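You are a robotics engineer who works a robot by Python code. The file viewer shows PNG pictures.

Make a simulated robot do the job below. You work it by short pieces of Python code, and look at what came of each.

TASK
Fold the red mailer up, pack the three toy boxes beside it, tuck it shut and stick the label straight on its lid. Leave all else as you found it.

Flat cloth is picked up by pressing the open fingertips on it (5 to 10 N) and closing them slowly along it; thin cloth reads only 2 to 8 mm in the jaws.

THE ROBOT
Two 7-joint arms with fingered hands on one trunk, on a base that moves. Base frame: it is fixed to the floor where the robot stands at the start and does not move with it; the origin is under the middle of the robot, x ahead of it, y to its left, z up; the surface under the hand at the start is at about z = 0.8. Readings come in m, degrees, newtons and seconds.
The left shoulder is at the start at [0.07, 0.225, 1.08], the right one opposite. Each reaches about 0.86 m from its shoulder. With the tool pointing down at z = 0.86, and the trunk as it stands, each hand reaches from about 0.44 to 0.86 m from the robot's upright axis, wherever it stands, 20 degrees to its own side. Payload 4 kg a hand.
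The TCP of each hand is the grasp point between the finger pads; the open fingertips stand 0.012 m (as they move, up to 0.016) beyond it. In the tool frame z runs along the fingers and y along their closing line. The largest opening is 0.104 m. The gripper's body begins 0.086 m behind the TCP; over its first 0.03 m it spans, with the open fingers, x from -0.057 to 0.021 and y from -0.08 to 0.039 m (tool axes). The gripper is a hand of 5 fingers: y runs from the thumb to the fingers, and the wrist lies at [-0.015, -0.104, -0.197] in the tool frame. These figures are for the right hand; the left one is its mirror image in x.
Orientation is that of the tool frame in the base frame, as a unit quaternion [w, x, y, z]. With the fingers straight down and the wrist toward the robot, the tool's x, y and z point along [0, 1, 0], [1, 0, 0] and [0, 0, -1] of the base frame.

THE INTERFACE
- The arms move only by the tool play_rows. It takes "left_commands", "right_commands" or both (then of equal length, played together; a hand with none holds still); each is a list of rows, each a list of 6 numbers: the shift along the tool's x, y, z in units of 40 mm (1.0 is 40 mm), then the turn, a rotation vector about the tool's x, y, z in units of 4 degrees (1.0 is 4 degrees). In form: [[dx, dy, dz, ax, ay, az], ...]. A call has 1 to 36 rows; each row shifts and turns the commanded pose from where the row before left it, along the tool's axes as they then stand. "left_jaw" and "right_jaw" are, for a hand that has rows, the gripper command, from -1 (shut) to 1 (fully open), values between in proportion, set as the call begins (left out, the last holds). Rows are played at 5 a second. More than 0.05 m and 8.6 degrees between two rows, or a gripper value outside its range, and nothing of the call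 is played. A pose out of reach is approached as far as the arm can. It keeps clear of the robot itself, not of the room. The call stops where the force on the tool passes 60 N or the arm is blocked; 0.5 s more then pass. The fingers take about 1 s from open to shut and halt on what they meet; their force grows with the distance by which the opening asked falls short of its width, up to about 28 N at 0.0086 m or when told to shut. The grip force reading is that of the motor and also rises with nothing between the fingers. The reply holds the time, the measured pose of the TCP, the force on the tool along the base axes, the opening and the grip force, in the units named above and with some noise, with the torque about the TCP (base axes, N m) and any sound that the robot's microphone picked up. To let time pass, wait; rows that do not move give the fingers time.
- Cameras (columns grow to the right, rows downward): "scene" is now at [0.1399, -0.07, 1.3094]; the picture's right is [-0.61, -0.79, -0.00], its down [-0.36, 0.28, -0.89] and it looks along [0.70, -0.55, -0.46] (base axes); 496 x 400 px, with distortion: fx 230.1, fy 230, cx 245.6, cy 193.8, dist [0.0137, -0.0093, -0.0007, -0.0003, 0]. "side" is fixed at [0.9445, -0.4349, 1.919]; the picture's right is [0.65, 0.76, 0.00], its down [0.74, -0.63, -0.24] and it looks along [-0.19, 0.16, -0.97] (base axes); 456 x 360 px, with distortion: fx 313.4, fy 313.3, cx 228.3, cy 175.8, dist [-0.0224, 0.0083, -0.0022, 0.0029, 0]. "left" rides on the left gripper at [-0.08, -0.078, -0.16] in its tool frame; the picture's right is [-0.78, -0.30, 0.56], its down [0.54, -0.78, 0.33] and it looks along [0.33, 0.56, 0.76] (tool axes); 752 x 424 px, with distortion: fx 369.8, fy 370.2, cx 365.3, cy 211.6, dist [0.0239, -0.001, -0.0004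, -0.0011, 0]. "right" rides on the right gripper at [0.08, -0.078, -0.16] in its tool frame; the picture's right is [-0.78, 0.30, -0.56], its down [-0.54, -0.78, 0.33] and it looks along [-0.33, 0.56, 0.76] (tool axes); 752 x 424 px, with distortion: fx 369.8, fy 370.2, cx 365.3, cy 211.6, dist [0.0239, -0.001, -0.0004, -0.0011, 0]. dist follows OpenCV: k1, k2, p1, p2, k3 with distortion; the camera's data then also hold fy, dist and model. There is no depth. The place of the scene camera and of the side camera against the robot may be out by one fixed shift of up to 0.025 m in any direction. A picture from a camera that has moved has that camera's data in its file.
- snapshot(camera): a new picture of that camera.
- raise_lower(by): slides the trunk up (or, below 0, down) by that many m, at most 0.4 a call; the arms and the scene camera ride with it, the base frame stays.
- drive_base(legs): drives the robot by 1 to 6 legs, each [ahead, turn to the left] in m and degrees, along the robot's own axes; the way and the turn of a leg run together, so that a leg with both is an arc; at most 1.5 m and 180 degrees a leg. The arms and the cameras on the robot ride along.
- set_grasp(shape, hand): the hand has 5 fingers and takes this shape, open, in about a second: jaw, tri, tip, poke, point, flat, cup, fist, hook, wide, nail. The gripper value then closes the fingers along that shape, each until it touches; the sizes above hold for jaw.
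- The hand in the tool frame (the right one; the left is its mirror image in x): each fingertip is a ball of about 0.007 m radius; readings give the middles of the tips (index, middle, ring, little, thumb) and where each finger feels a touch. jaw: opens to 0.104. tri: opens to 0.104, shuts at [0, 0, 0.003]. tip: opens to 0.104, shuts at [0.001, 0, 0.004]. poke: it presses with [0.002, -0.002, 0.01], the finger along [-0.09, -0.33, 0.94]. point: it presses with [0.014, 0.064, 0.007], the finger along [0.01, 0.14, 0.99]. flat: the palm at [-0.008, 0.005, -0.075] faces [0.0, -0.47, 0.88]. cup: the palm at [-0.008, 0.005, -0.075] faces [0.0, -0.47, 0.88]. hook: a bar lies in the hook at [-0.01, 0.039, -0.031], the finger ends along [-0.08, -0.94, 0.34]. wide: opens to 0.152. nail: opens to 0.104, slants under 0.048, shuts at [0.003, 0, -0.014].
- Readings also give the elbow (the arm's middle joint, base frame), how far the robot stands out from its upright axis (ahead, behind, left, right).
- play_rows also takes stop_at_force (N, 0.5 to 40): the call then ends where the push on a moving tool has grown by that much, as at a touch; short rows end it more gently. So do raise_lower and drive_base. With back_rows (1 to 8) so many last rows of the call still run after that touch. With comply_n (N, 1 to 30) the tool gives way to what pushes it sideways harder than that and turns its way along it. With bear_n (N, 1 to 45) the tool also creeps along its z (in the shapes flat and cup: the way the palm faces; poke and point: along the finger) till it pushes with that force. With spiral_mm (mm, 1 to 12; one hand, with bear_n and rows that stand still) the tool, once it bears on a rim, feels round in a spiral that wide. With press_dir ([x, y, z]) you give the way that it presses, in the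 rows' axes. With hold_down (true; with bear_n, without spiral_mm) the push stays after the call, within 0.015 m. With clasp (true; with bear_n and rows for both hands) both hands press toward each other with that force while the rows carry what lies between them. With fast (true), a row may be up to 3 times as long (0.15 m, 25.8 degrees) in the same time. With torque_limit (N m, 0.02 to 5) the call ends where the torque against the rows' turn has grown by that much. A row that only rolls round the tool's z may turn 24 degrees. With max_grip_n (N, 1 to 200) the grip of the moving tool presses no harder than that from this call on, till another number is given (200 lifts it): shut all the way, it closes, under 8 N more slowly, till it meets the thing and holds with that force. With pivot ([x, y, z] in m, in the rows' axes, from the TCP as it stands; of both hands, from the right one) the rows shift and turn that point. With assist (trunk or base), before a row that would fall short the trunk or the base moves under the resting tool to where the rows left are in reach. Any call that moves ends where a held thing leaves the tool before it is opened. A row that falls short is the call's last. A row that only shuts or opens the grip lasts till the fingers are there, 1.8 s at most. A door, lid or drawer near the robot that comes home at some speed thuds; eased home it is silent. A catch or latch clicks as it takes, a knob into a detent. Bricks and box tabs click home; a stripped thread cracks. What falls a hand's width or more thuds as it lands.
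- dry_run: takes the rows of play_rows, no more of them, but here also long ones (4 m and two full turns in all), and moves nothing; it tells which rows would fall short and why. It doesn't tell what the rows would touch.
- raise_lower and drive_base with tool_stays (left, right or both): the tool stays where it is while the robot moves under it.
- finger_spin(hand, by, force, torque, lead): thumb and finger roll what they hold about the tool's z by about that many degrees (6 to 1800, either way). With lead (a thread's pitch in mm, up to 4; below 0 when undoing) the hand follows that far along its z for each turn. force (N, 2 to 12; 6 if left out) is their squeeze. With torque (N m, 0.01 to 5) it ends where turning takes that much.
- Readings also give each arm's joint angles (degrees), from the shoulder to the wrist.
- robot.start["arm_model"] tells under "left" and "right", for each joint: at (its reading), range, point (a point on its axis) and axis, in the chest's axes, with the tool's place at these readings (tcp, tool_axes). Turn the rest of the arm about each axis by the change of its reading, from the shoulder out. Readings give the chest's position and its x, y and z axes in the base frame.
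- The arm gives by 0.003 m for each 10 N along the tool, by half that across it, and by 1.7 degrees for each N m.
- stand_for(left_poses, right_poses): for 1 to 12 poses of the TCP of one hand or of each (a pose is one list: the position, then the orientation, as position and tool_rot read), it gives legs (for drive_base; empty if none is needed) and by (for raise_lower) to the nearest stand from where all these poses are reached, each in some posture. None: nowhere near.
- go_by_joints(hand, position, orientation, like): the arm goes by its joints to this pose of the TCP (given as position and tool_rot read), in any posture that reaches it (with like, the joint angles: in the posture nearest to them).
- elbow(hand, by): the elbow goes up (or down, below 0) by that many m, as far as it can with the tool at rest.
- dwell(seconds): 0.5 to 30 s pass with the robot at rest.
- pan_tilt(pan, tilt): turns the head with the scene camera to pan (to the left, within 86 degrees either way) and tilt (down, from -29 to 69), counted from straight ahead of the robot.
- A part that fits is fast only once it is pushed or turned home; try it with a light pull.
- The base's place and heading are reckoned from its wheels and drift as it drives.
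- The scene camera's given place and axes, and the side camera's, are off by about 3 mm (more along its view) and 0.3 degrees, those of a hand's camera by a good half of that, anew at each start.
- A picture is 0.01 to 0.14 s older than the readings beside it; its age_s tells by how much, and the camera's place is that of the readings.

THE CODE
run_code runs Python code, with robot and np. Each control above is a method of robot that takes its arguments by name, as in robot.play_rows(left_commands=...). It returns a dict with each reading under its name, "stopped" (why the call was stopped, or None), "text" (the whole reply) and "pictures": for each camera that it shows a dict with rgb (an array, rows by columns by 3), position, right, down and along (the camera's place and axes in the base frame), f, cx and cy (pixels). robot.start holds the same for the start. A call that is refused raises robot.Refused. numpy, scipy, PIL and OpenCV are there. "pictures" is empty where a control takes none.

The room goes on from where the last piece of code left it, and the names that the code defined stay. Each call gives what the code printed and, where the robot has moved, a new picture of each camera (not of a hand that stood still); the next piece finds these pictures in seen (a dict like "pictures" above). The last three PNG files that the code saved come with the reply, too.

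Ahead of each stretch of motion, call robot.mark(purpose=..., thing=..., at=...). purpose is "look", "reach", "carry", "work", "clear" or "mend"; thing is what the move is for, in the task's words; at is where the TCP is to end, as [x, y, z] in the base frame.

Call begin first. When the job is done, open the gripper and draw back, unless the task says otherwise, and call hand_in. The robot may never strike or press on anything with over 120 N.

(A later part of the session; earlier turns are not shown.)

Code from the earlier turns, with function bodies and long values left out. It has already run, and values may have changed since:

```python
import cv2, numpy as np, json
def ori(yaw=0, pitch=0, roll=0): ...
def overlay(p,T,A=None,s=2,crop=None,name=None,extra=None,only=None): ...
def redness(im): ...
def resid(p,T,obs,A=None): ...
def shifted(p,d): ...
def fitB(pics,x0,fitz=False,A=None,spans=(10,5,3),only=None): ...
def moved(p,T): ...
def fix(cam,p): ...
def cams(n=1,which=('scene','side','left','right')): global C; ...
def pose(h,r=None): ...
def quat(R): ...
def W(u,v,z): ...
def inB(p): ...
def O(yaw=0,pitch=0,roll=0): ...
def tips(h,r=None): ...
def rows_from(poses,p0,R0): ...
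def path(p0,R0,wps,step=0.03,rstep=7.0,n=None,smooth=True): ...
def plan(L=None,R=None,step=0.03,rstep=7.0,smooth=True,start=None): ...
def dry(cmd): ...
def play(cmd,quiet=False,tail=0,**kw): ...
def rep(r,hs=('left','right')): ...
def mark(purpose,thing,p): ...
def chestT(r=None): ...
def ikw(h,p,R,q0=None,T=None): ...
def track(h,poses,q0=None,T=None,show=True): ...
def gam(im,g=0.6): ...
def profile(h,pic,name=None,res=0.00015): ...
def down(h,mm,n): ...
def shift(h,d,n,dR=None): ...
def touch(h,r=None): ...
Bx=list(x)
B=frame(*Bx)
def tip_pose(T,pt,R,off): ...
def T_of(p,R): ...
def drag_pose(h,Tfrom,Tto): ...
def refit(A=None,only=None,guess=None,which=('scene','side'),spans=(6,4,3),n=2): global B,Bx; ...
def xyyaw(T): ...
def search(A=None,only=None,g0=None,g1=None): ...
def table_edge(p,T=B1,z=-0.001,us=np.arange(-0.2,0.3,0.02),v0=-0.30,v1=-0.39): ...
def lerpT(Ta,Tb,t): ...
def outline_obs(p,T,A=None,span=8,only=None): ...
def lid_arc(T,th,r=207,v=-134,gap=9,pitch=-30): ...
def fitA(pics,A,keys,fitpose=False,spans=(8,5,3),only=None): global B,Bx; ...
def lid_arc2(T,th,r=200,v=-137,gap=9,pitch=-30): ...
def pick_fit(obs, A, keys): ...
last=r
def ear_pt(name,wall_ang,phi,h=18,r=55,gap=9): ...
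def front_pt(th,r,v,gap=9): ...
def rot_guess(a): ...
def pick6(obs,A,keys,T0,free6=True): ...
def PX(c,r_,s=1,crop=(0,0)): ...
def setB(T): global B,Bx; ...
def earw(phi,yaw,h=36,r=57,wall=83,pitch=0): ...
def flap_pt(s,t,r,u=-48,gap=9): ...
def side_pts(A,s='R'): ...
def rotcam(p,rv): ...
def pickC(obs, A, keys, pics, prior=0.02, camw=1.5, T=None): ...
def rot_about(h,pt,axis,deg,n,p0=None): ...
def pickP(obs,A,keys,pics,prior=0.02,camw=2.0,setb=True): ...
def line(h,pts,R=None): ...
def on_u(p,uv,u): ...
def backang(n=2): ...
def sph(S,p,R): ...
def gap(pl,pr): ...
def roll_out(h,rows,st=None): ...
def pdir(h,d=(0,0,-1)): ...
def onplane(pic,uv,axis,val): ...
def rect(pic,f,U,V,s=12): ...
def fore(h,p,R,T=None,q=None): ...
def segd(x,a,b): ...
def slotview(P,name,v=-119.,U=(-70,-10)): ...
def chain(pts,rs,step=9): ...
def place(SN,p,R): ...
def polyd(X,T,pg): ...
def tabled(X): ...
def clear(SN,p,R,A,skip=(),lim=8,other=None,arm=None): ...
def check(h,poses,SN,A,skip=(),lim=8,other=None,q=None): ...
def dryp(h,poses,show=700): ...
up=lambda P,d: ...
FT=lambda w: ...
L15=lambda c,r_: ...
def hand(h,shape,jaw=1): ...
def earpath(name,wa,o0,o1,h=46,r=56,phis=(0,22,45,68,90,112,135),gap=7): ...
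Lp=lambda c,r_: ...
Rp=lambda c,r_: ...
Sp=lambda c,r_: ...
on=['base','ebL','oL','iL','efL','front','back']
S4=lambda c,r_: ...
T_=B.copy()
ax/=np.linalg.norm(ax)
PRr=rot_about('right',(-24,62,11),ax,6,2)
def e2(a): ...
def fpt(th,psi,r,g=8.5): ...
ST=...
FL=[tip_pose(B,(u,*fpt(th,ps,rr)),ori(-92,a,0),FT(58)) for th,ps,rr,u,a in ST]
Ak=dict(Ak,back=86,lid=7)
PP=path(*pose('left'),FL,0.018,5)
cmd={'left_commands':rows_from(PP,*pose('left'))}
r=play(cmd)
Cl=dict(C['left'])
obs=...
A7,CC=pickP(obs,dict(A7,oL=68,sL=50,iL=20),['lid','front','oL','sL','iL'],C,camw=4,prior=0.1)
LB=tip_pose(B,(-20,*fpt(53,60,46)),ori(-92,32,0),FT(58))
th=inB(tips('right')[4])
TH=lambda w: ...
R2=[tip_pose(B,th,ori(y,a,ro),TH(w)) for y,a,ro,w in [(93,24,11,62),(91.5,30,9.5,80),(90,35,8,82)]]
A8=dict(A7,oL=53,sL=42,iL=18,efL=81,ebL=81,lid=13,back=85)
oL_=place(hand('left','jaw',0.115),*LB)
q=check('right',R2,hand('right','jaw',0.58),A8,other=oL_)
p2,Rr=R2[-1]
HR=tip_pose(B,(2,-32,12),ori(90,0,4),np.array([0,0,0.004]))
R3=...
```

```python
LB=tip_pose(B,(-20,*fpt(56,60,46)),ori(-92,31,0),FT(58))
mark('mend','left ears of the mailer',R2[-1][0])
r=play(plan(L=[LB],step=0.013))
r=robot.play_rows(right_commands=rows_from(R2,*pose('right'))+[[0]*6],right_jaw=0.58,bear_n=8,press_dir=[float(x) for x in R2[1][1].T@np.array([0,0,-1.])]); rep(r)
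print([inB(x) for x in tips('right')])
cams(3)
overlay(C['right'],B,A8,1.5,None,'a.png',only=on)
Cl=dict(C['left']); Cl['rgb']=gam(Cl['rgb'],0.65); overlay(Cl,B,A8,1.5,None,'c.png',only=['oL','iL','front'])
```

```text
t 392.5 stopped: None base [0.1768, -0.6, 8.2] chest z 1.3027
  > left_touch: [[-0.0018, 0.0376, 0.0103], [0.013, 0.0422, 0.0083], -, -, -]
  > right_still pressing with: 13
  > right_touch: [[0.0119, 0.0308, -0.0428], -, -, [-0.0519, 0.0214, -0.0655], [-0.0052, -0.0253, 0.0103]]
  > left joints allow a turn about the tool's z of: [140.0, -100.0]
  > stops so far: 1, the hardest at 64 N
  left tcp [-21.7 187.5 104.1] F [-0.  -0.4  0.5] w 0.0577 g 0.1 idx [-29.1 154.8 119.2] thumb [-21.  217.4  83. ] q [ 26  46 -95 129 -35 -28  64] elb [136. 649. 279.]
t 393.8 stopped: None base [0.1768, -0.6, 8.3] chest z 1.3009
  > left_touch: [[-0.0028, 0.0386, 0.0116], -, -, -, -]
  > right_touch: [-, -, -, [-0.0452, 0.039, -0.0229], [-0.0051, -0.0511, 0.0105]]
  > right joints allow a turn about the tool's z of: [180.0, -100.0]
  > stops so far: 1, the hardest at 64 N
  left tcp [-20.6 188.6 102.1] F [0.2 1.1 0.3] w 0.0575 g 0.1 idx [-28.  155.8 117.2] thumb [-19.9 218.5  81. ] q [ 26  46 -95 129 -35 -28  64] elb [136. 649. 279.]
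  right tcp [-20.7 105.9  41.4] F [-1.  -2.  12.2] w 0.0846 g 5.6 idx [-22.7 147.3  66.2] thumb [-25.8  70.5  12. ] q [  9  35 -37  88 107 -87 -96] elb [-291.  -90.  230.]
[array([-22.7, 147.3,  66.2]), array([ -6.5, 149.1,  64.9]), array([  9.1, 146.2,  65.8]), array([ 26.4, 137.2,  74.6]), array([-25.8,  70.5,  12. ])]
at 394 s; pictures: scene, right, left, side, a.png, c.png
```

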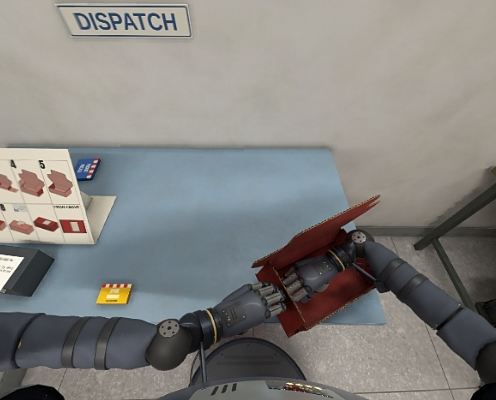

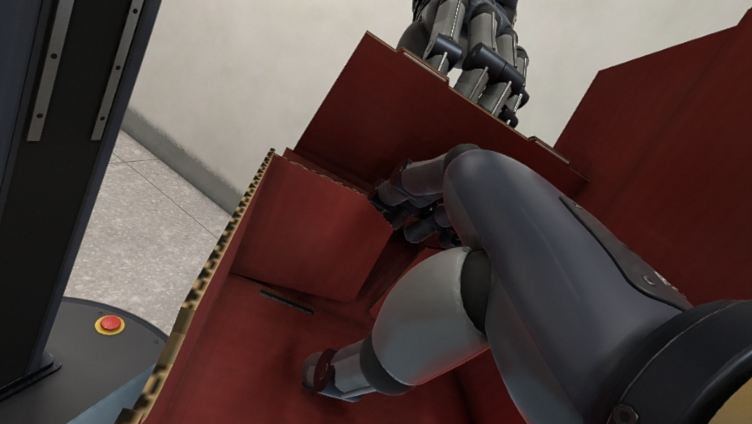

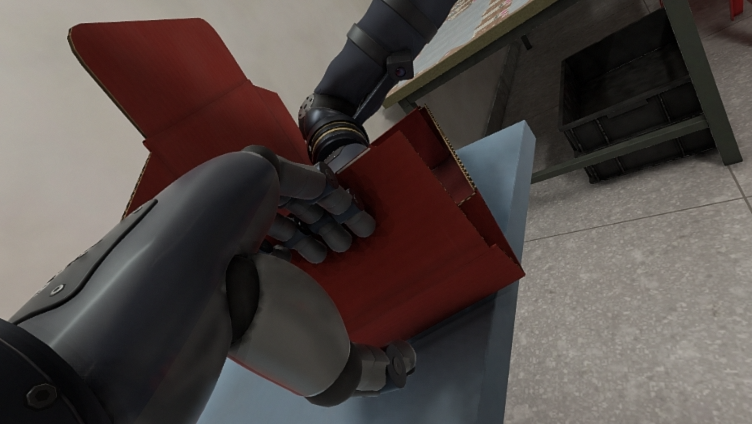

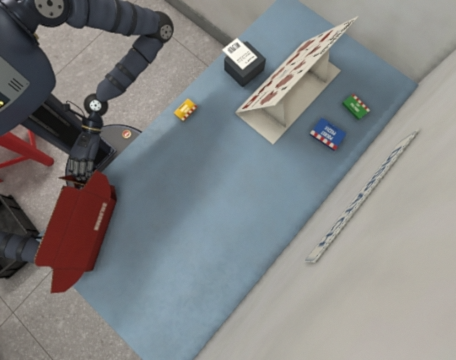

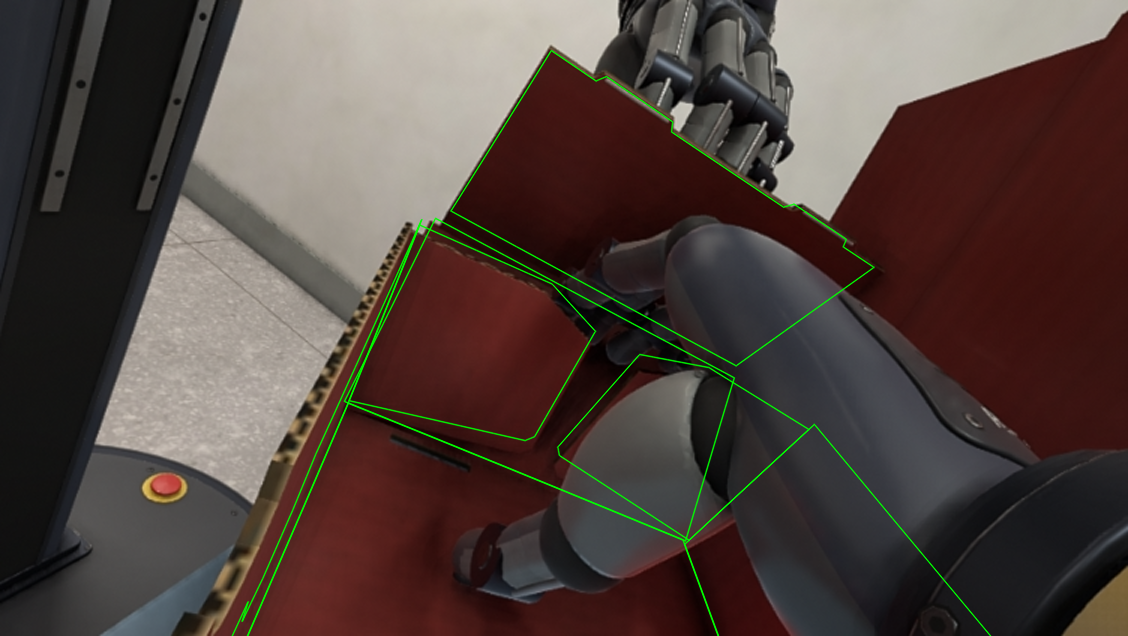

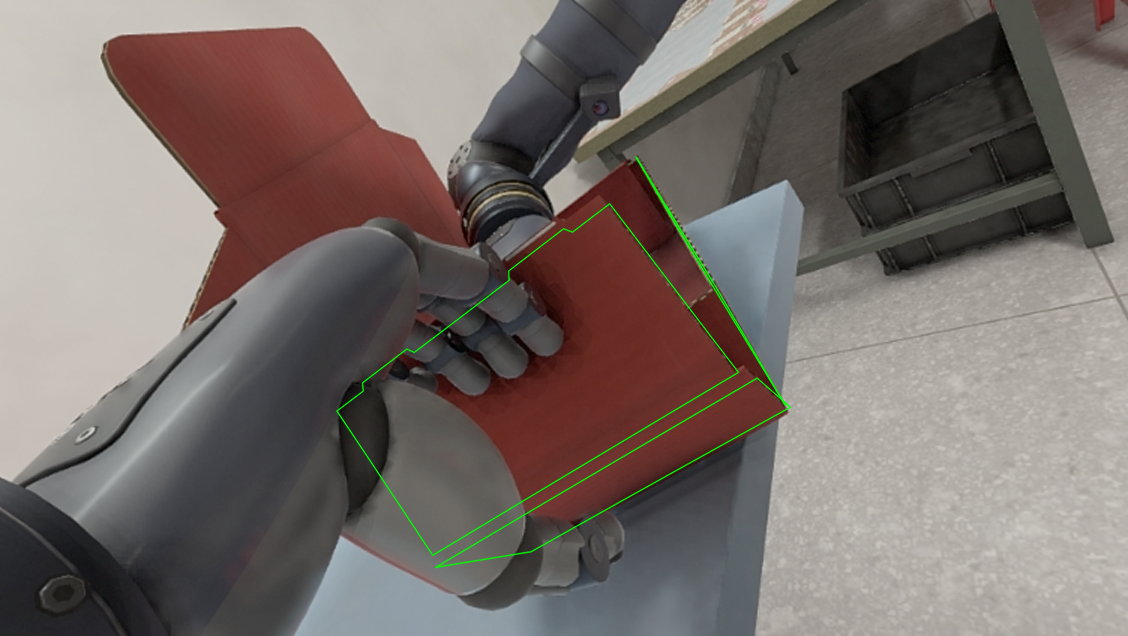

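```python
p2,Rr=pose('right')
R3=path(p2,Rr,[(p2+B[:3,:3]@np.array([0,-0.002,0.027]),O(90,33,7.5)),(W(-16,78,78),O(90,28,7))],0.02,6)
mark('reach','base of the mailer',W(4,-30,12))
r=play({'right_commands':rows_from(R3,p2,Rr)})
HR=tip_pose(B,(4,-30,11),ori(90,0,3),np.array([0,0,0.004]))
r=play(plan(R=[(W(-6,10,55),O(90,11,4)),HR],step=0.025,rstep=6),right_jaw=-1,max_grip_n=10)
rows=[[0]*6]*3+rows_from(rot_about('right',(8,-30,3),(0,1,0),4,2),*pose('right'))+[[0]*6]*2
r=robot.play_rows(right_commands=rows,bear_n=24,press_dir=pdir('right'),hold_down=True); rep(r)
cams(3)
A8=dict(A8,back=83,lid=11,oL=55)
overlay(C['right'],B,A8,1.5,None,'a.png',only=on+['dL'])
overlay(C['scene'],B,A8,4,(130,160,410,400),'b.png',only=on+['lid','dL'])
Cl=dict(C['left']); Cl['rgb']=gam(Cl['rgb'],0.65); overlay(Cl,B,A8,1.5,None,'c.png',only=['oL','iL','front'])
```

```text
t 394.7 stopped: stopped in row 2 (right hand): the held thing left the tool; the commanded pose is now the measured one base [0.1768, -0.6, 8.2] chest z 1.3013
  > right joints allow a turn about the tool's z of: [170.0, -110.0]
  > stops so far: 1, the hardest at 64 N
  > stopped in row 2 (right hand): the held thing left the tool; the commanded pose is now the measured one
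  right tcp [-21.  104.1  44.2] F [1.5 0.7 1.2] w 0.0854 g 0.0 idx [-23.  145.7  68.7] thumb [-24.6  66.1  12.6] q [  9  36 -36  89 107 -87 -94] elb [-290.  -92.  231.]
t 396.6 stopped: None base [0.1768, -0.6, 8.2] chest z 1.3014
  > right_touch: [[0.0073, 0.0403, 0.0111], -, -, [-0.0486, 0.0198, -0.0622], -]
  > right joints allow a turn about the tool's z of: [170.0, -150.0]
  > stops so far: 1, the hardest at 64 N
  right tcp [  6.8 -31.1  17.4] F [0.8 0.6 2.8] w 0.046 g 0.0 idx [ 1.   6.3 14.3] thumb [  6.9 -60.5  13.4] q [ 19  43 -40  93  83 -84 -90] elb [-275. -138.  270.]
t 398.8 stopped: None base [0.1768, -0.6, 8.2] chest z 1.3007
  > left_mean force: [-0.09, 0.09, -0.15]
  > right_mean force: [-2.05, -1.84, 24.69]
  > right_still pressing with: 24
  > right_touch: [[0.0008, 0.0419, 0.0107], [-0.0146, 0.0007, 0.0085], [-0.0302, 0.034, 0.0078], -, [-0.0049, -0.0227, 0.0124]]
  > right joints allow a turn about the tool's z of: [180.0, -120.0]
  > stops so far: 1, the hardest at 64 N
  left tcp [-22.1 188.4 103.4] F [ 0.4  1.2 -0.8] w 0.0578 g 0.1 idx [-29.5 155.6 118.6] thumb [-21.3 218.3  82.3] q [ 26  46 -95 129 -35 -28  64] elb [136. 649. 279.]
  right tcp [  7.4 -30.1  13.8] F [-2.5 -2.3 25.5] w 0.0265 g 0.1 idx [1.  9.4 9.8] thumb [  5.4 -51.3   9.8] q [ 22  41 -42  89  82 -87 -89] elb [-257. -136.  268.]
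at 399 s; pictures: scene, right, side, a.png, b.png, c.png
```

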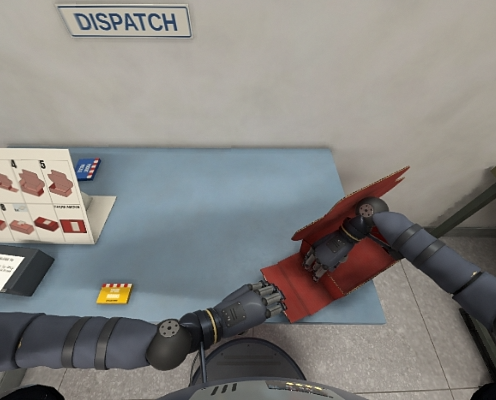

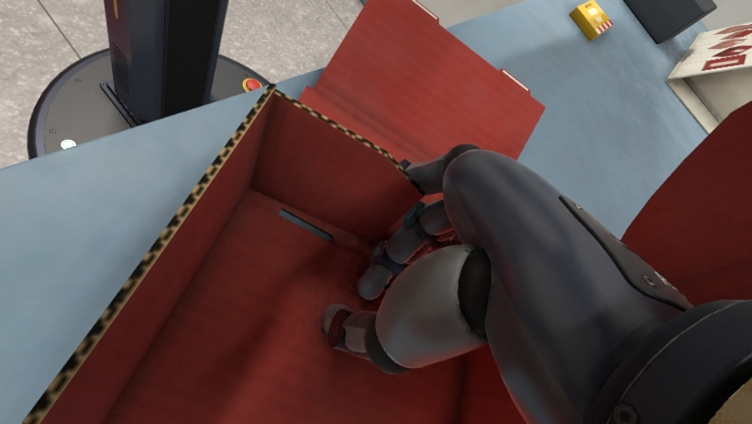

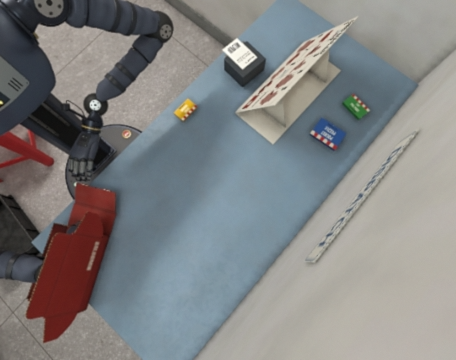

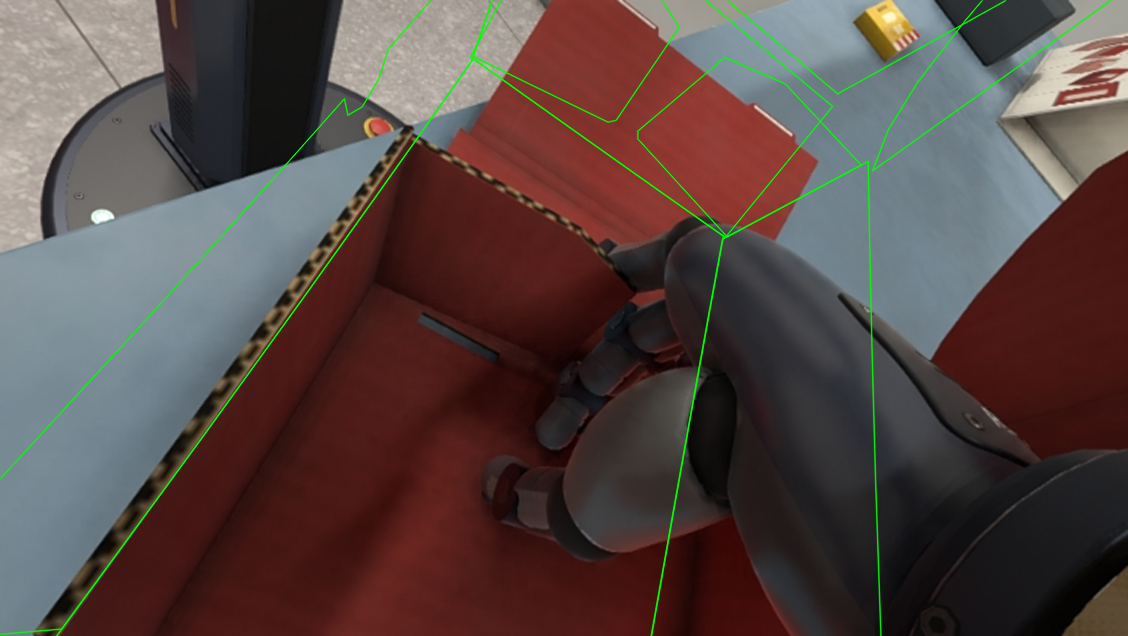

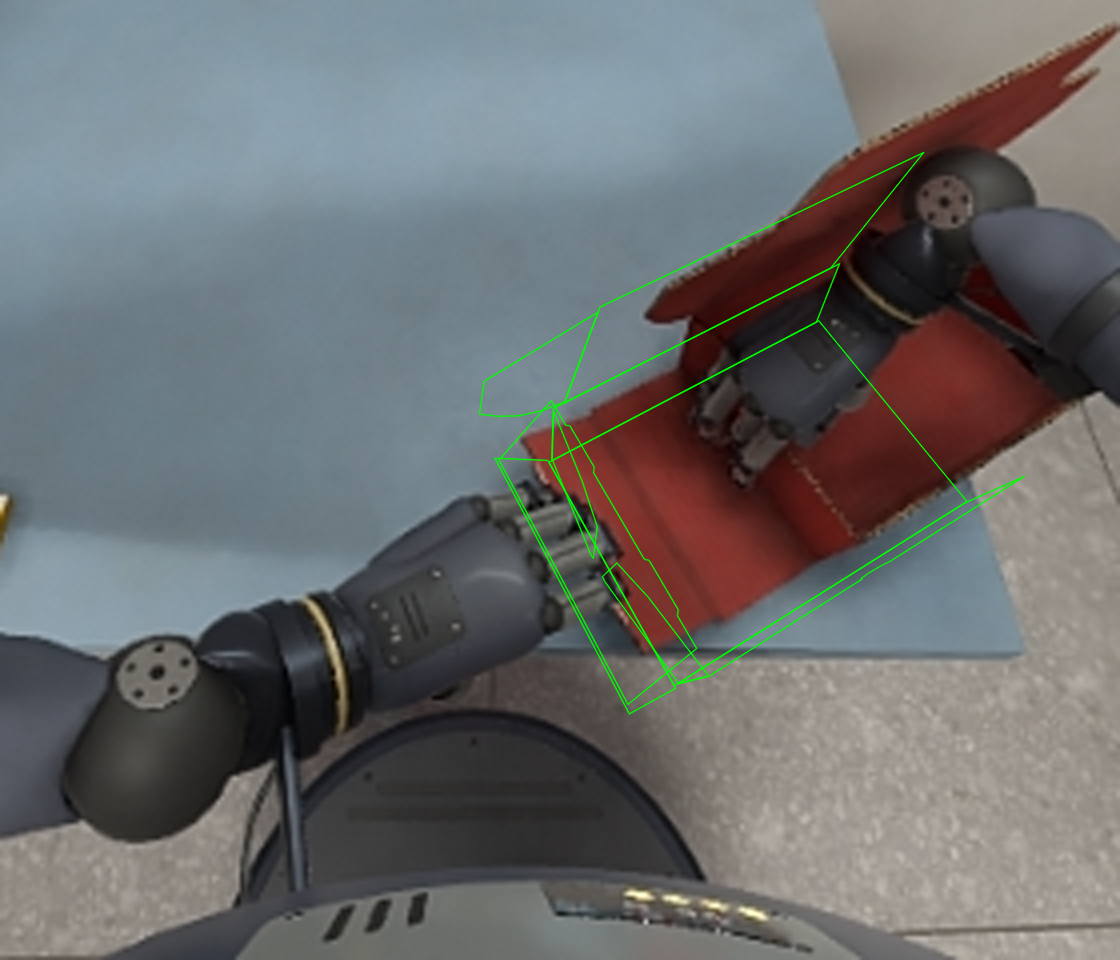

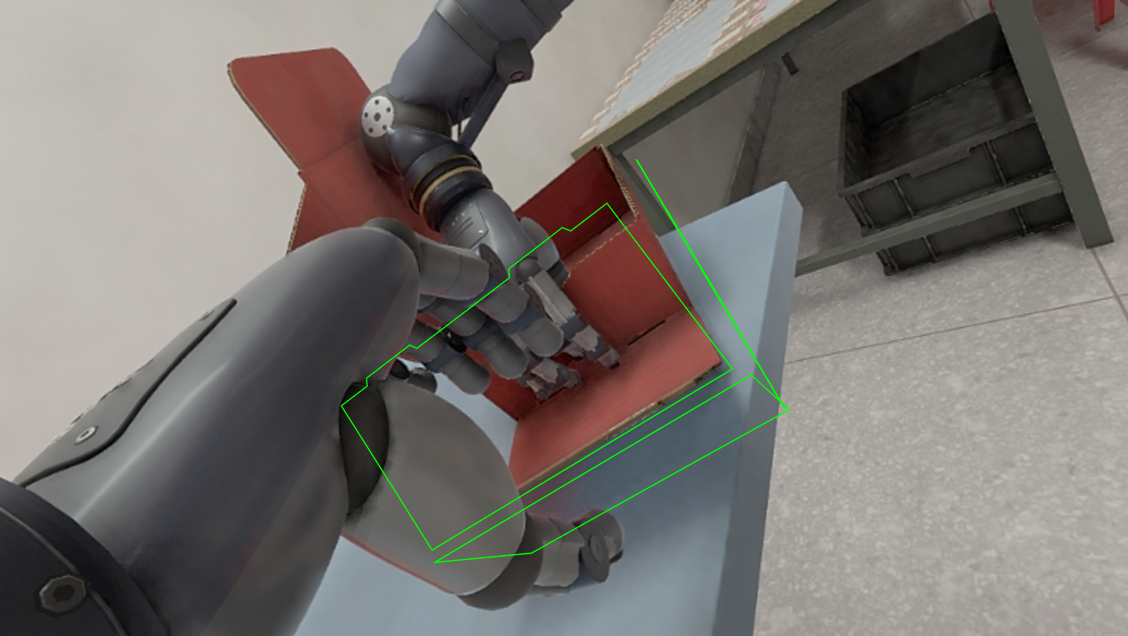

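```python
class Stop(Exception): pass
def play(cmd,quiet=False,tail=0,ok=False,**kw):
    cmd={k:list(v)+[[0]*6]*tail for k,v in cmd.items()}
    n=len(list(cmd.values())[0]); hs=[k[:-9] for k in cmd]
    for i in range(0,n,36):
        r=robot.play_rows(**{k:v[i:i+36] for k,v in cmd.items()},**kw)
        if r['stopped']: break
    rep(r,hs)
    if r['stopped'] and not ok: raise Stop(r['stopped'])
    return r
T_=B.copy(); T_[:3,3]=W(15,-118,0); setB(T_)
A9=dict(A8,oL=15,sL=20,iL=8,efL=98,ebL=100)
obs=[('right','front',-77.5,123,L15(407,130)),('right','base',-41.5,120.5,L15(459,337)),('right','oL',-80.5,80,L15(459,128)),('right','iL',74,76,L15(818,160)),('right','iL',41.5,79,L15(775,119)),('right','efL',-72,50,L15(580,232)),
('left','oL',-80.5,80,L15(725,362)),('left','efL',-75.5,0,L15(636,214)),('left','front',-77.5,-123,L15(605,146)),('left','lid',155.5,114.5,L15(299,174)),('left','base',-41.5,120.5,L15(645,331)),
('scene','iL',-74,76,S4(645,654)),('scene','iL',74,76,S4(521,440)),('scene','front',-77.5,123,S4(857,538)),('scene','dL',126,68,S4(663,290)),('side','dR',126,-68,np.array([45,341.])),('side','iL',74,76,np.array([117,193.]))]
A9,CC=pickP(obs,A9,['lid','front','back','oL','sL','iL','efL'],C,camw=4,prior=0.1); print(Bx[2]-7.75,side_pts(A9,'L')); rep(last)
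print([inB(x) for x in tips('right')])
overlay(CC['right'],B,A9,1.5,None,'a.png',only=on+['dL'])
overlay(C['scene'],B,A9,4,(200,150,480,370),'b.png')
```

```text
{'lid': 20.5, 'front': 83.9, 'back': 79.9, 'oL': 4.6, 'sL': 23.6, 'iL': 9.8, 'efL': 88.8} shift [ 3.8 -9.1  1.2] B1 [ -80.7 -285.7] cam [ 0.01  0.3  -0.09  0.41 -0.02 -0.04] res [ 0.8 -2.9  1.4  0.9 -0.6  0.4  0.1  0.7 -1.4 -0.9  0.8  0.3 -0.7 -1.2
  3.   1.9 -2.6 -1.9  0.2  0.2  1.1  1.2  1.4  0.1  0.7 -0.9  2.4  0.9
  1.9 -2.  -0.9  2.  -2.4 -0.1]
28.71652850200047 {'top': array([205.2,   7.4]), 'spine': array([210.5,  10.3]), 'tip': array([270.4,  57. ])}
t 398.8 stopped: None base [0.1768, -0.6, 8.2] chest z 1.3007
  > left_mean force: [-0.09, 0.09, -0.15]
  > right_mean force: [-2.05, -1.84, 24.69]
  > right_still pressing with: 24
  > right_touch: [[0.0008, 0.0419, 0.0107], [-0.0146, 0.0007, 0.0085], [-0.0302, 0.034, 0.0078], -, [-0.0049, -0.0227, 0.0124]]
  > right joints allow a turn about the tool's z of: [180.0, -120.0]
  > stops so far: 1, the hardest at 64 N
  left tcp [-34.1 316.3 103.4] F [ 0.4  1.2 -0.8] w 0.0578 g 0.1 idx [-42.1 283.7 118.6] thumb [-32.6 346.1  82.3] q [ 26  46 -95 129 -35 -28  64] elb [134. 774. 279.]
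  right tcp [-9.3 97.2 13.8] F [-2.5 -2.2 25.5] w 0.0265 g 0.1 idx [-14.8 136.8   9.8] thumb [-11.8  76.    9.8] q [ 22  41 -42  89  82 -87 -89] elb [-276.   -3.  268.]
[array([-14.8, 136.8,   9.8]), array([  0.8, 101. ,   9.8]), array([ 17.7, 130.3,  10.2]), array([ 35.2, 141. ,  21.9]), array([-11.8,  76. ,   9.8])]
at 399 s; pictures: a.png, b.png
```

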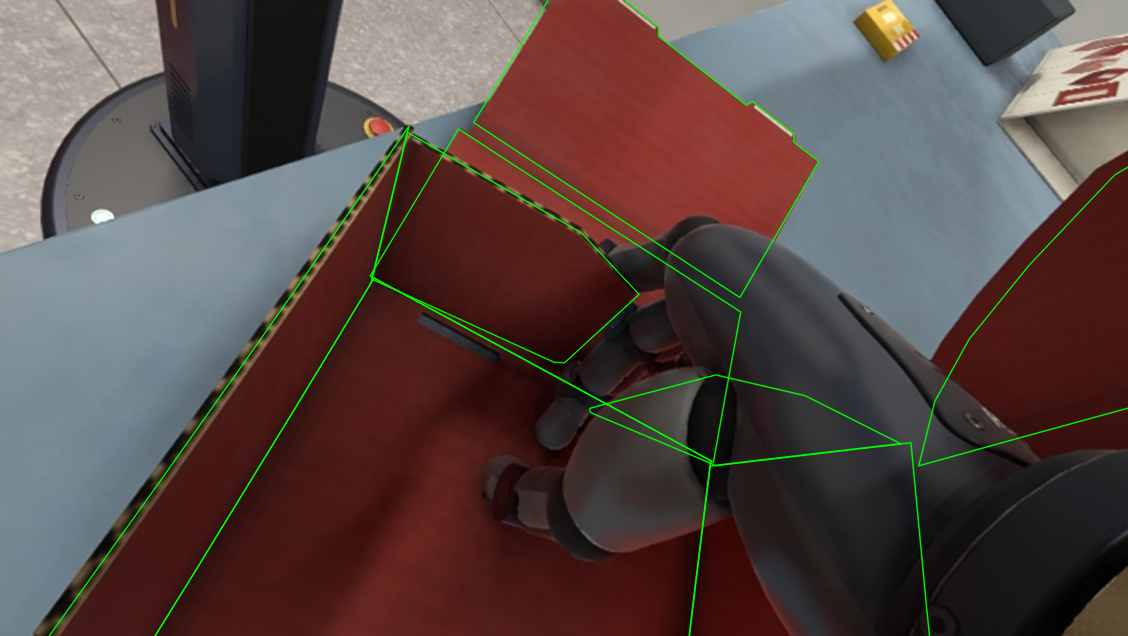

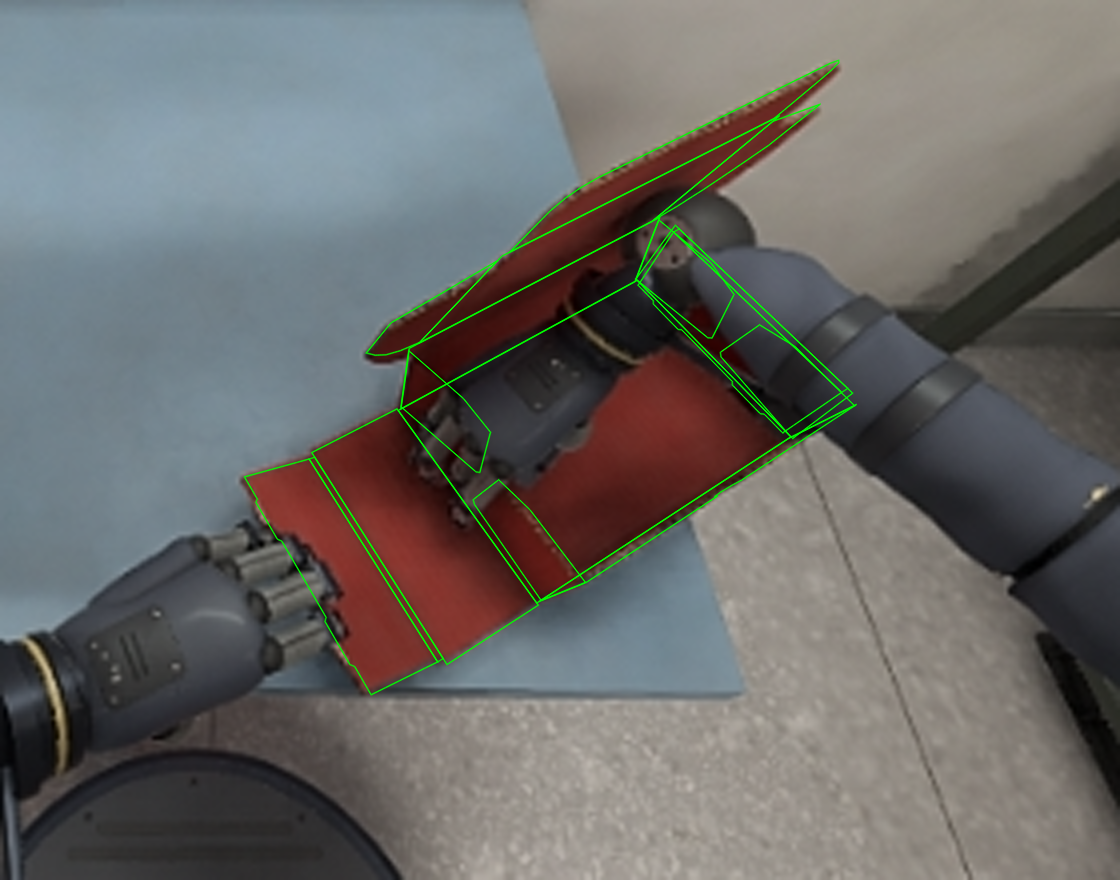

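```python
th=inB(tips('right')[4]); print(last['right_fingertips'])
THc=np.array(last['right_fingertips'][4])
Rp_=[tip_pose(B,th+[0,0,2.0*k],ori(90.5,a,ro),THc) for k,a,ro in [(1,5,7.5),(2,9,8),(2.5,13,9)]]
check('right',Rp_[-1:],hand('right','jaw',-0.4),dict(A9,efL=108,ebL=108,oL=88,sL=40,iL=20),lim=10)
mark('mend','left ears of the mailer',Rp_[-1][0])
r=play({'right_commands':rows_from(Rp_,*pose('right'))},tail=3,right_jaw=-0.4,max_grip_n=200,bear_n=13,press_dir=[float(x) for x in Rp_[1][1].T@np.array([0,0,-1.])])
print([inB(x) for x in tips('right')])
cams(3)
A9=dict(A9,efL=105,ebL=105,oL=10)
overlay(C['right'],B,A9,1.5,None,'a.png',only=on+['dL'])
Cl=dict(C['left']); Cl['rgb']=gam(Cl['rgb'],0.65); overlay(Cl,B,A9,1.5,None,'c.png',only=['oL','iL','front','efL','ebL'])
```

```text
[[0.0058, 0.0395, 0.0044], [-0.0104, 0.004, 0.0028], [-0.0266, 0.0336, 0.0004], [-0.0425, 0.0446, -0.0132], [0.0016, -0.0212, 0.0043]]
0 [-9 96 23] [ 30  43 -52  78 102 -87 -98]  base/thumb:7 lid/wrist:-6 tuck/wrist:9 efL/idx:8 ebL/lit:-7 oL/mid:-9 sL/idx:-6 iL/idx:-12
t 400.5 stopped: None base [0.1768, -0.6, 8.3] chest z 1.3011
  > left_mean force: [0.05, 0.05, -0.12]
  > right_mean force: [-0.68, 0.46, 2.86]
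  > right_touch: [-, -, -, -, [-0.005, -0.02, 0.0106]]
  > right joints allow a turn about the tool's z of: [200.0, -100.0]
  > stops so far: 1, the hardest at 64 N
  right tcp [-9.8 96.8 16.7] F [-0.2  2.9  5.8] w 0.0298 g 0.1 idx [-16.5 119.1  18.2] thumb [-10.6  79.1   9.3] q [ 24  38 -40  76  94 -94 -98] elb [-260.    4.  260.]
[array([-16.5, 119.1,  18.2]), array([  0.8, 118.9,  16.3]), array([ 16.9, 119.5,  17.9]), array([ 34.5, 119.3,  26.9]), array([-10.6,  79.1,   9.3])]
at 401 s; pictures: scene, right, side, a.png, c.png
```

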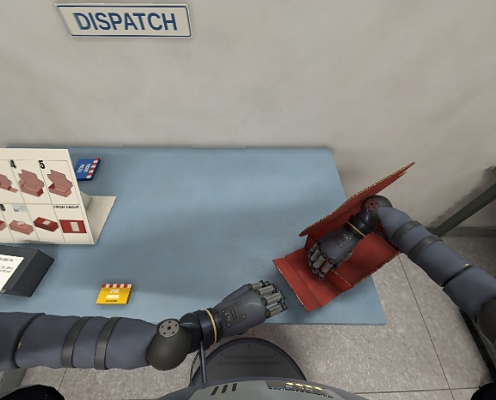

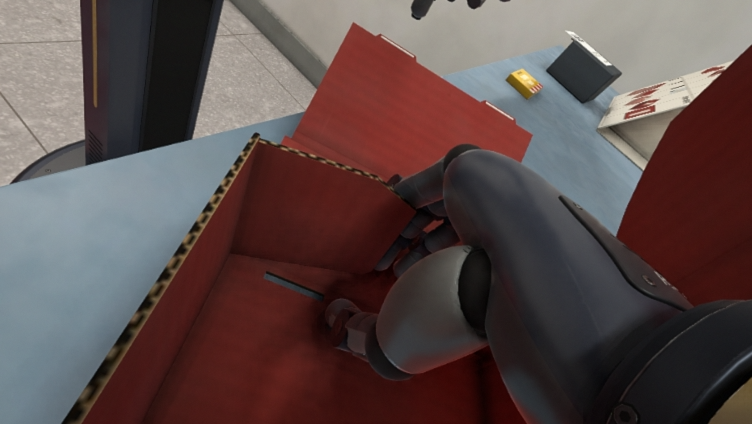

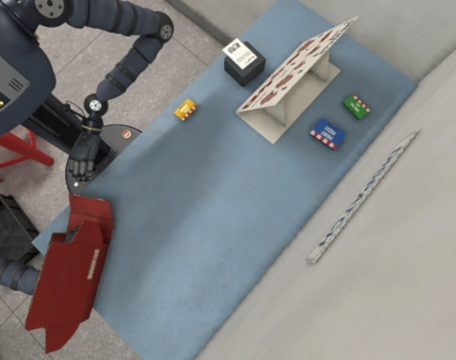

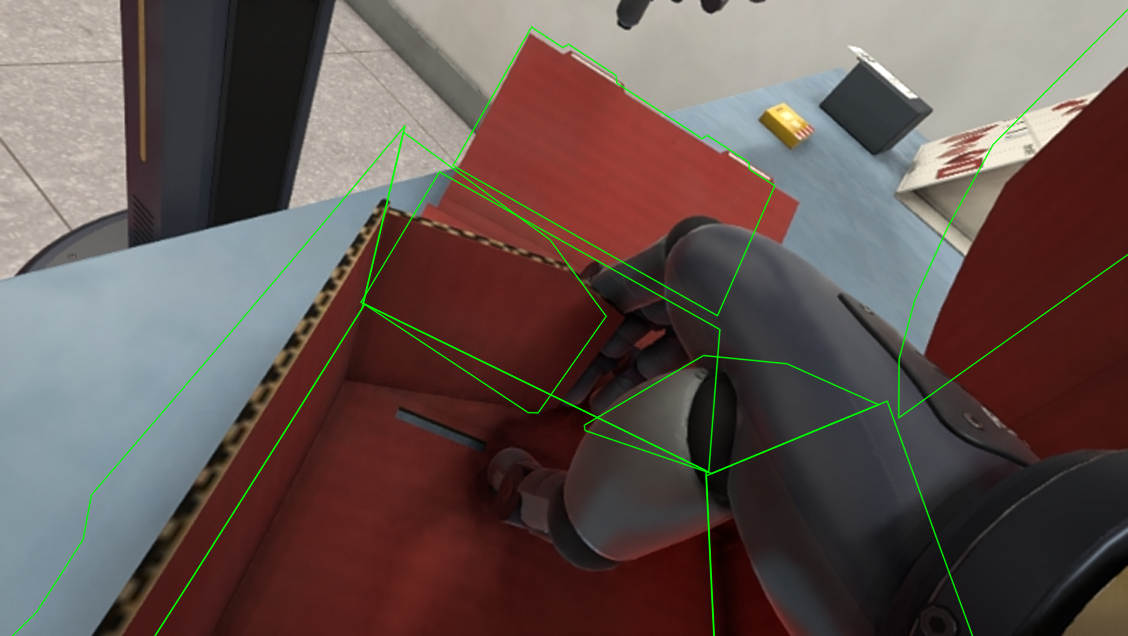

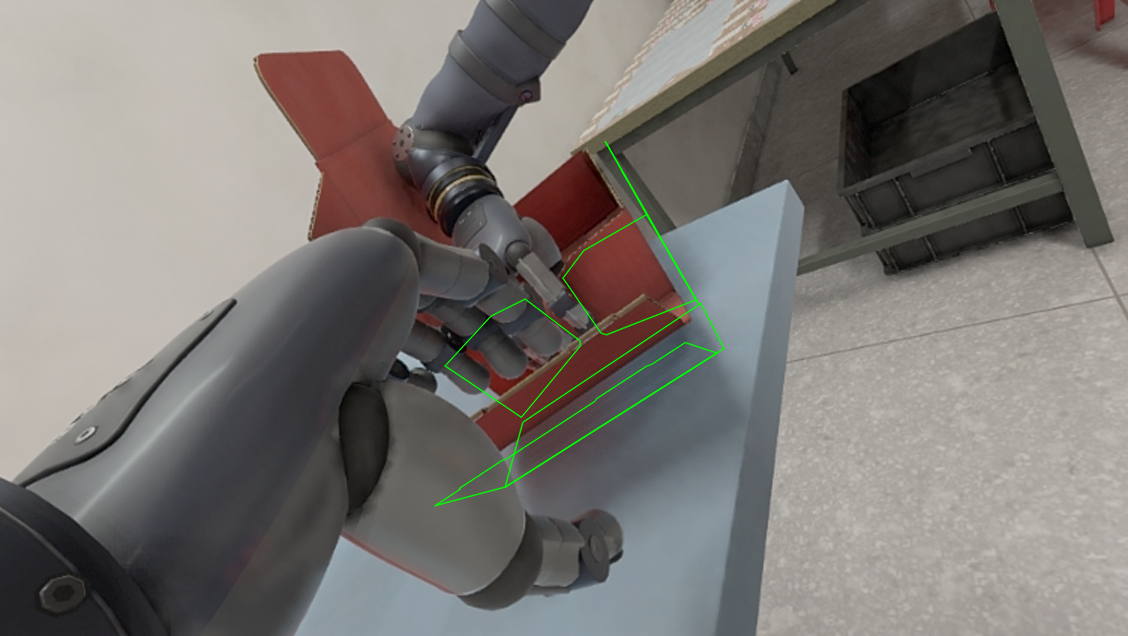

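```python
T_=B.copy(); T_[:3,3]=W(8,-28,0); setB(T_)
A9=dict(A9,oL=18,sL=25,iL=10,efL=77,ebL=80)
obs=[('right','front',-77.5,123,L15(384,202)),('right','base',-41.5,120.5,L15(441,428)),('right','oL',-80.5,80,L15(427,203)),('right','iL',74,76,L15(798,202)),('right','iL',-74,76,L15(529,34)),('right','efL',-60,75,L15(624,314)),('right','dL',70,68,L15(1007,178)),
('left','oL',-80.5,80,L15(691,319)),('left','iL',-74,76,L15(645,295)),('left','efL',-75.5,0,L15(624,208)),('left','front',-77.5,-123,L15(592,151)),('left','lid',155.5,114.5,L15(314,164)),
('scene','iL',74,76,np.array([273.5,260.])),('scene','oL',-80.5,80,np.array([321,306.])),('scene','front',-77.5,123,np.array([354,287.])),('side','dR',126,-68,np.array([46,353.])),('side','iL',74,76,np.array([111,201.]))]
A9,CC=pickP(obs,A9,['lid','front','back','oL','sL','iL','efL'],C,camw=4,prior=0.1); print(Bx[2]-7.75,side_pts(A9,'L')); rep(last)
print([inB(x) for x in tips('right')])
overlay(CC['right'],B,A9,1.5,None,'a.png',only=on+['dL'])
overlay(C['scene'],B,A9,4,(200,140,480,360),'b.png')
```

```text
{'lid': 14.7, 'front': 83.7, 'back': 85.9, 'oL': 16.5, 'sL': 23.2, 'iL': 7.1, 'efL': 78.1} shift [4.9 2.  2.2] B1 [ -56.9 -302.3] cam [-0.15  0.09 -0.29  0.82  0.1  -0.24] res [ 0.4 -1.7  1.   1.5 -0.  -0.3 -0.8  1.4 -0.6 -0.9  0.3 -0.1  0.7 -0.1
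 -0.2 -0.1  0.6 -0.8  2.1  2.  -3.4 -1.2  0.3 -0.  -1.7 -1.4  0.4  0.4
 -1.  -0.3 -1.3  0.4 -1.5  0.6]
30.916041033685225 {'top': array([202.2,  23.7]), 'spine': array([206.8,  27.6]), 'tip': array([258.8,  83. ])}
t 400.5 stopped: None base [0.1768, -0.6, 8.3] chest z 1.3011
  > left_mean force: [0.05, 0.05, -0.12]
  > right_mean force: [-0.68, 0.46, 2.86]
  > right_touch: [-, -, -, -, [-0.005, -0.02, 0.0106]]
  > right joints allow a turn about the tool's z of: [200.0, -100.0]
  > stops so far: 1, the hardest at 64 N
  left tcp [-31.9 341.1 103.7] F [0.3 0.2 0.4] w 0.0578 g 0.0 idx [-41.2 308.9 118.8] thumb [-29.3 370.9  82.6] q [ 26  46 -95 129 -35 -28  64] elb [152. 794. 279.]
  right tcp [-18.  123.6  16.7] F [-0.1  2.9  5.8] w 0.0298 g 0.1 idx [-23.8 146.1  18.2] thumb [-19.4 105.9   9.3] q [ 24  38 -40  76  94 -94 -98] elb [-272.   41.  260.]
[array([-23.8, 146.1,  18.2]), array([ -6.6, 145.2,  16.3]), array([  9.6, 145.2,  17.9]), array([ 27.1, 144.3,  26.9]), array([-19.4, 105.9,   9.3])]
at 401 s; pictures: a.png, b.png
```

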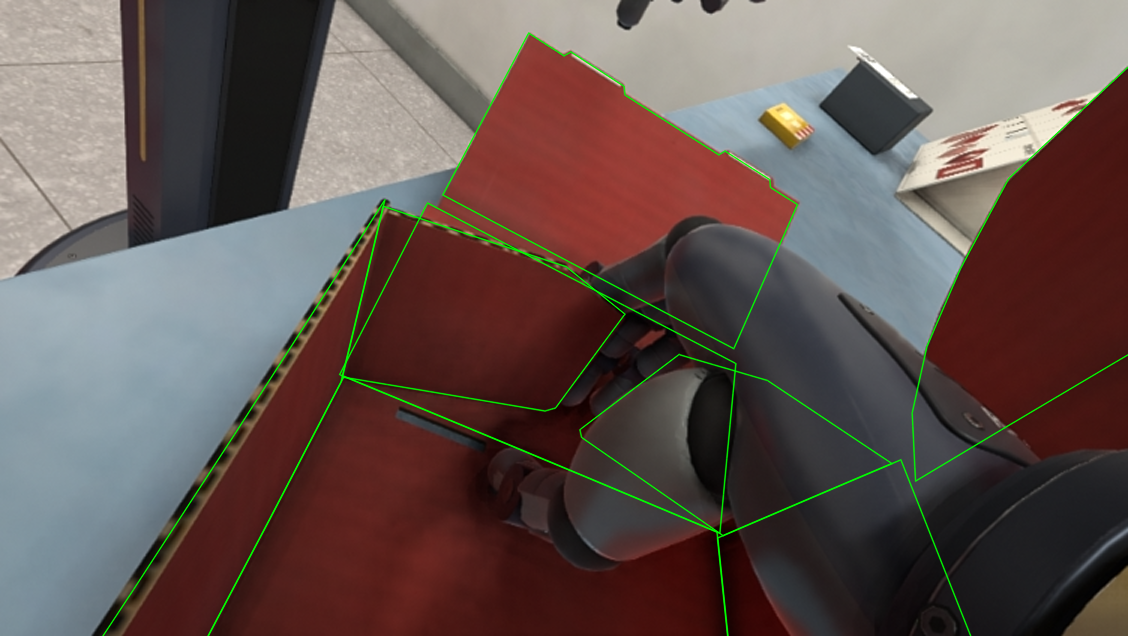

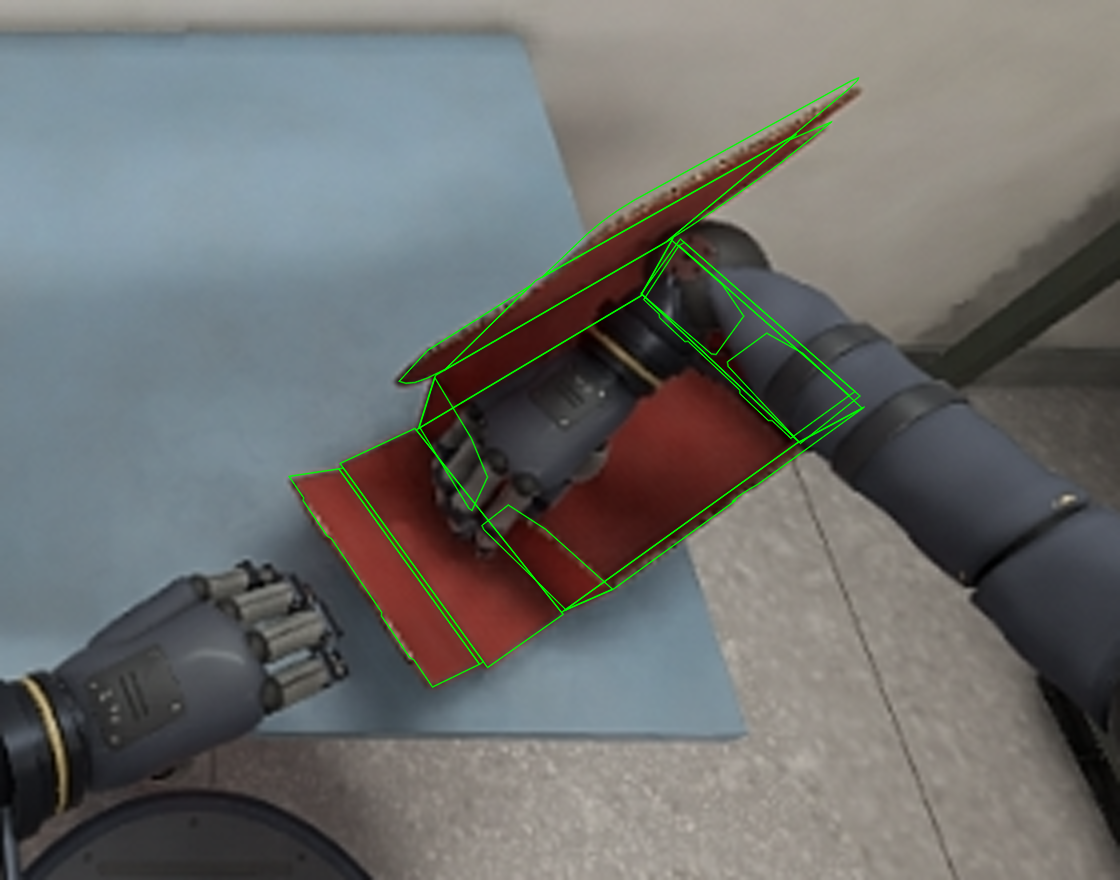

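```python
dB=np.array([29,117,0.]); Bn=B.copy(); Bn[:3,3]=W(*dB)
PRE=tip_pose(Bn,(-35,280,56),ori(-92,38,0),FT(58))
PL=path(*pose('left'),[tip_pose(Bn,(-42,265,100),ori(-93,35,0),FT(58)),PRE],0.028,6)
Bo=B.copy(); setB(Bn); check('left',PL[-1:],hand('left','jaw',0.115),A9,lim=15); setB(Bo)
p,R=pose('right'); rows=[[0]*6]*3+rows_from(path(p,R,[(p+B[:3,:3]@dB/1000,R)],n=7),p,R)+[[0]*6]
d=dry({'right_commands':rows}); assert 'every row' in d['text']
d=dry({'left_commands':rows_from(PL,*pose('left'))}); assert 'every row' in d['text']
mark('mend','mailer',p+B[:3,:3]@dB/1000)
r=play({'left_commands':rows_from(PL,*pose('left'))})
r=play({'right_commands':rows},bear_n=14,press_dir=pdir('right'),hold_down=True)
setB(Bn); rep(r); print([inB(x) for x in tips('right')])
cams(3)
overlay(C['right'],B,A9,1.5,None,'a.png',only=on+['dL'])
overlay(C['scene'],B,A9,4,(170,140,450,360),'b.png')
Cl=dict(C['left']); Cl['rgb']=gam(Cl['rgb'],0.65); overlay(Cl,B,A9,1.5,None,'c.png',only=['oL','iL','front','efL'])
```

```text
0 [-37 311  37] [  13   57  -94  115 -110  -27  132]  
dry 11 : every row is in reach
right fingertips at the last pose, as now bent (base frame): [[0.508, -0.638, 0.816], [0.522, -0.628, 0.815], [0.535, -0.618, 0.816], [0.549, -0.609, 0.825], [0.536, -0.667, 0.809]]
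dry 5 : every row is in reach
left fingertips at the last pose, as now bent (base frame): [[0.405, -0.545, 0.856], [0.419, -0.535, 0.856], [0.431, -0.524, 0.86], [0.44, -0.51, 0.871], [0.375, -0.495, 0.812]]
t 402.1 stopped: None base [0.1768, -0.6, 8.2] chest z 1.3005
  > right_touch: [-, -, -, -, [-0.0042, -0.0244, 0.0114]]
  > left joints allow a turn about the tool's z of: [90.0, -180.0]
  > stops so far: 1, the hardest at 64 N
  left tcp [ -8.2 430.   36.9] F [-0.2 -0.2  0.1] w 0.0578 g 0.0 idx [-15.3 399.4  56. ] thumb [ -7.7 457.1  12.2] q [   3   56  -81  115 -118  -22  138] elb [ 92. 876. 301.]
t 404.9 stopped: None base [0.1768, -0.6, 8.3] chest z 1.3005
  > right_still pressing with: 14
  > right_touch: [-, [-0.0152, 0.0193, 0.0115], -, -, [-0.0064, -0.0197, 0.0099]]
  > right joints allow a turn about the tool's z of: [170.0, -120.0]
  > stops so far: 1, the hardest at 64 N
  right tcp [ 12.8 238.6  17.9] F [ 0.1 -2.3 11.2] w 0.0294 g 0.1 idx [  7.1 261.1  19.3] thumb [ 11.8 220.2  10.4] q [ 21  30 -44  87  87 -87 -84] elb [-252.   76.  232.]
t 404.9 stopped: None base [0.1768, -0.6, 8.3] chest z 1.3005
  > right_still pressing with: 14
  > right_touch: [-, [-0.0152, 0.0193, 0.0115], -, -, [-0.0064, -0.0197, 0.0099]]
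  > right joints allow a turn about the tool's z of: [170.0, -120.0]
  > stops so far: 1, the hardest at 64 N
  left tcp [-36.1 312.9  38.1] F [ 0.1 -0.6 -0.7] w 0.0578 g 0.0 idx [-43.  282.2  57.2] thumb [-35.7 340.   13.5] q [   3   56  -81  115 -118  -22  137] elb [ 63. 759. 301.]
  right tcp [-16.2 121.6  17.9] F [ 0.1 -2.3 11.2] w 0.0294 g 0.1 idx [-21.9 144.1  19.3] thumb [-17.2 103.2  10.4] q [ 21  30 -44  87  87 -87 -84] elb [-281.  -41.  232.]
[array([-21.9, 144.1,  19.3]), array([ -5.1, 143.6,  17.6]), array([ 11.5, 143. ,  19. ]), array([ 29. , 142.1,  28.2]), array([-17.2, 103.2,  10.4])]
at 405 s; pictures: scene, right, left, side, a.png, b.png, c.png
```

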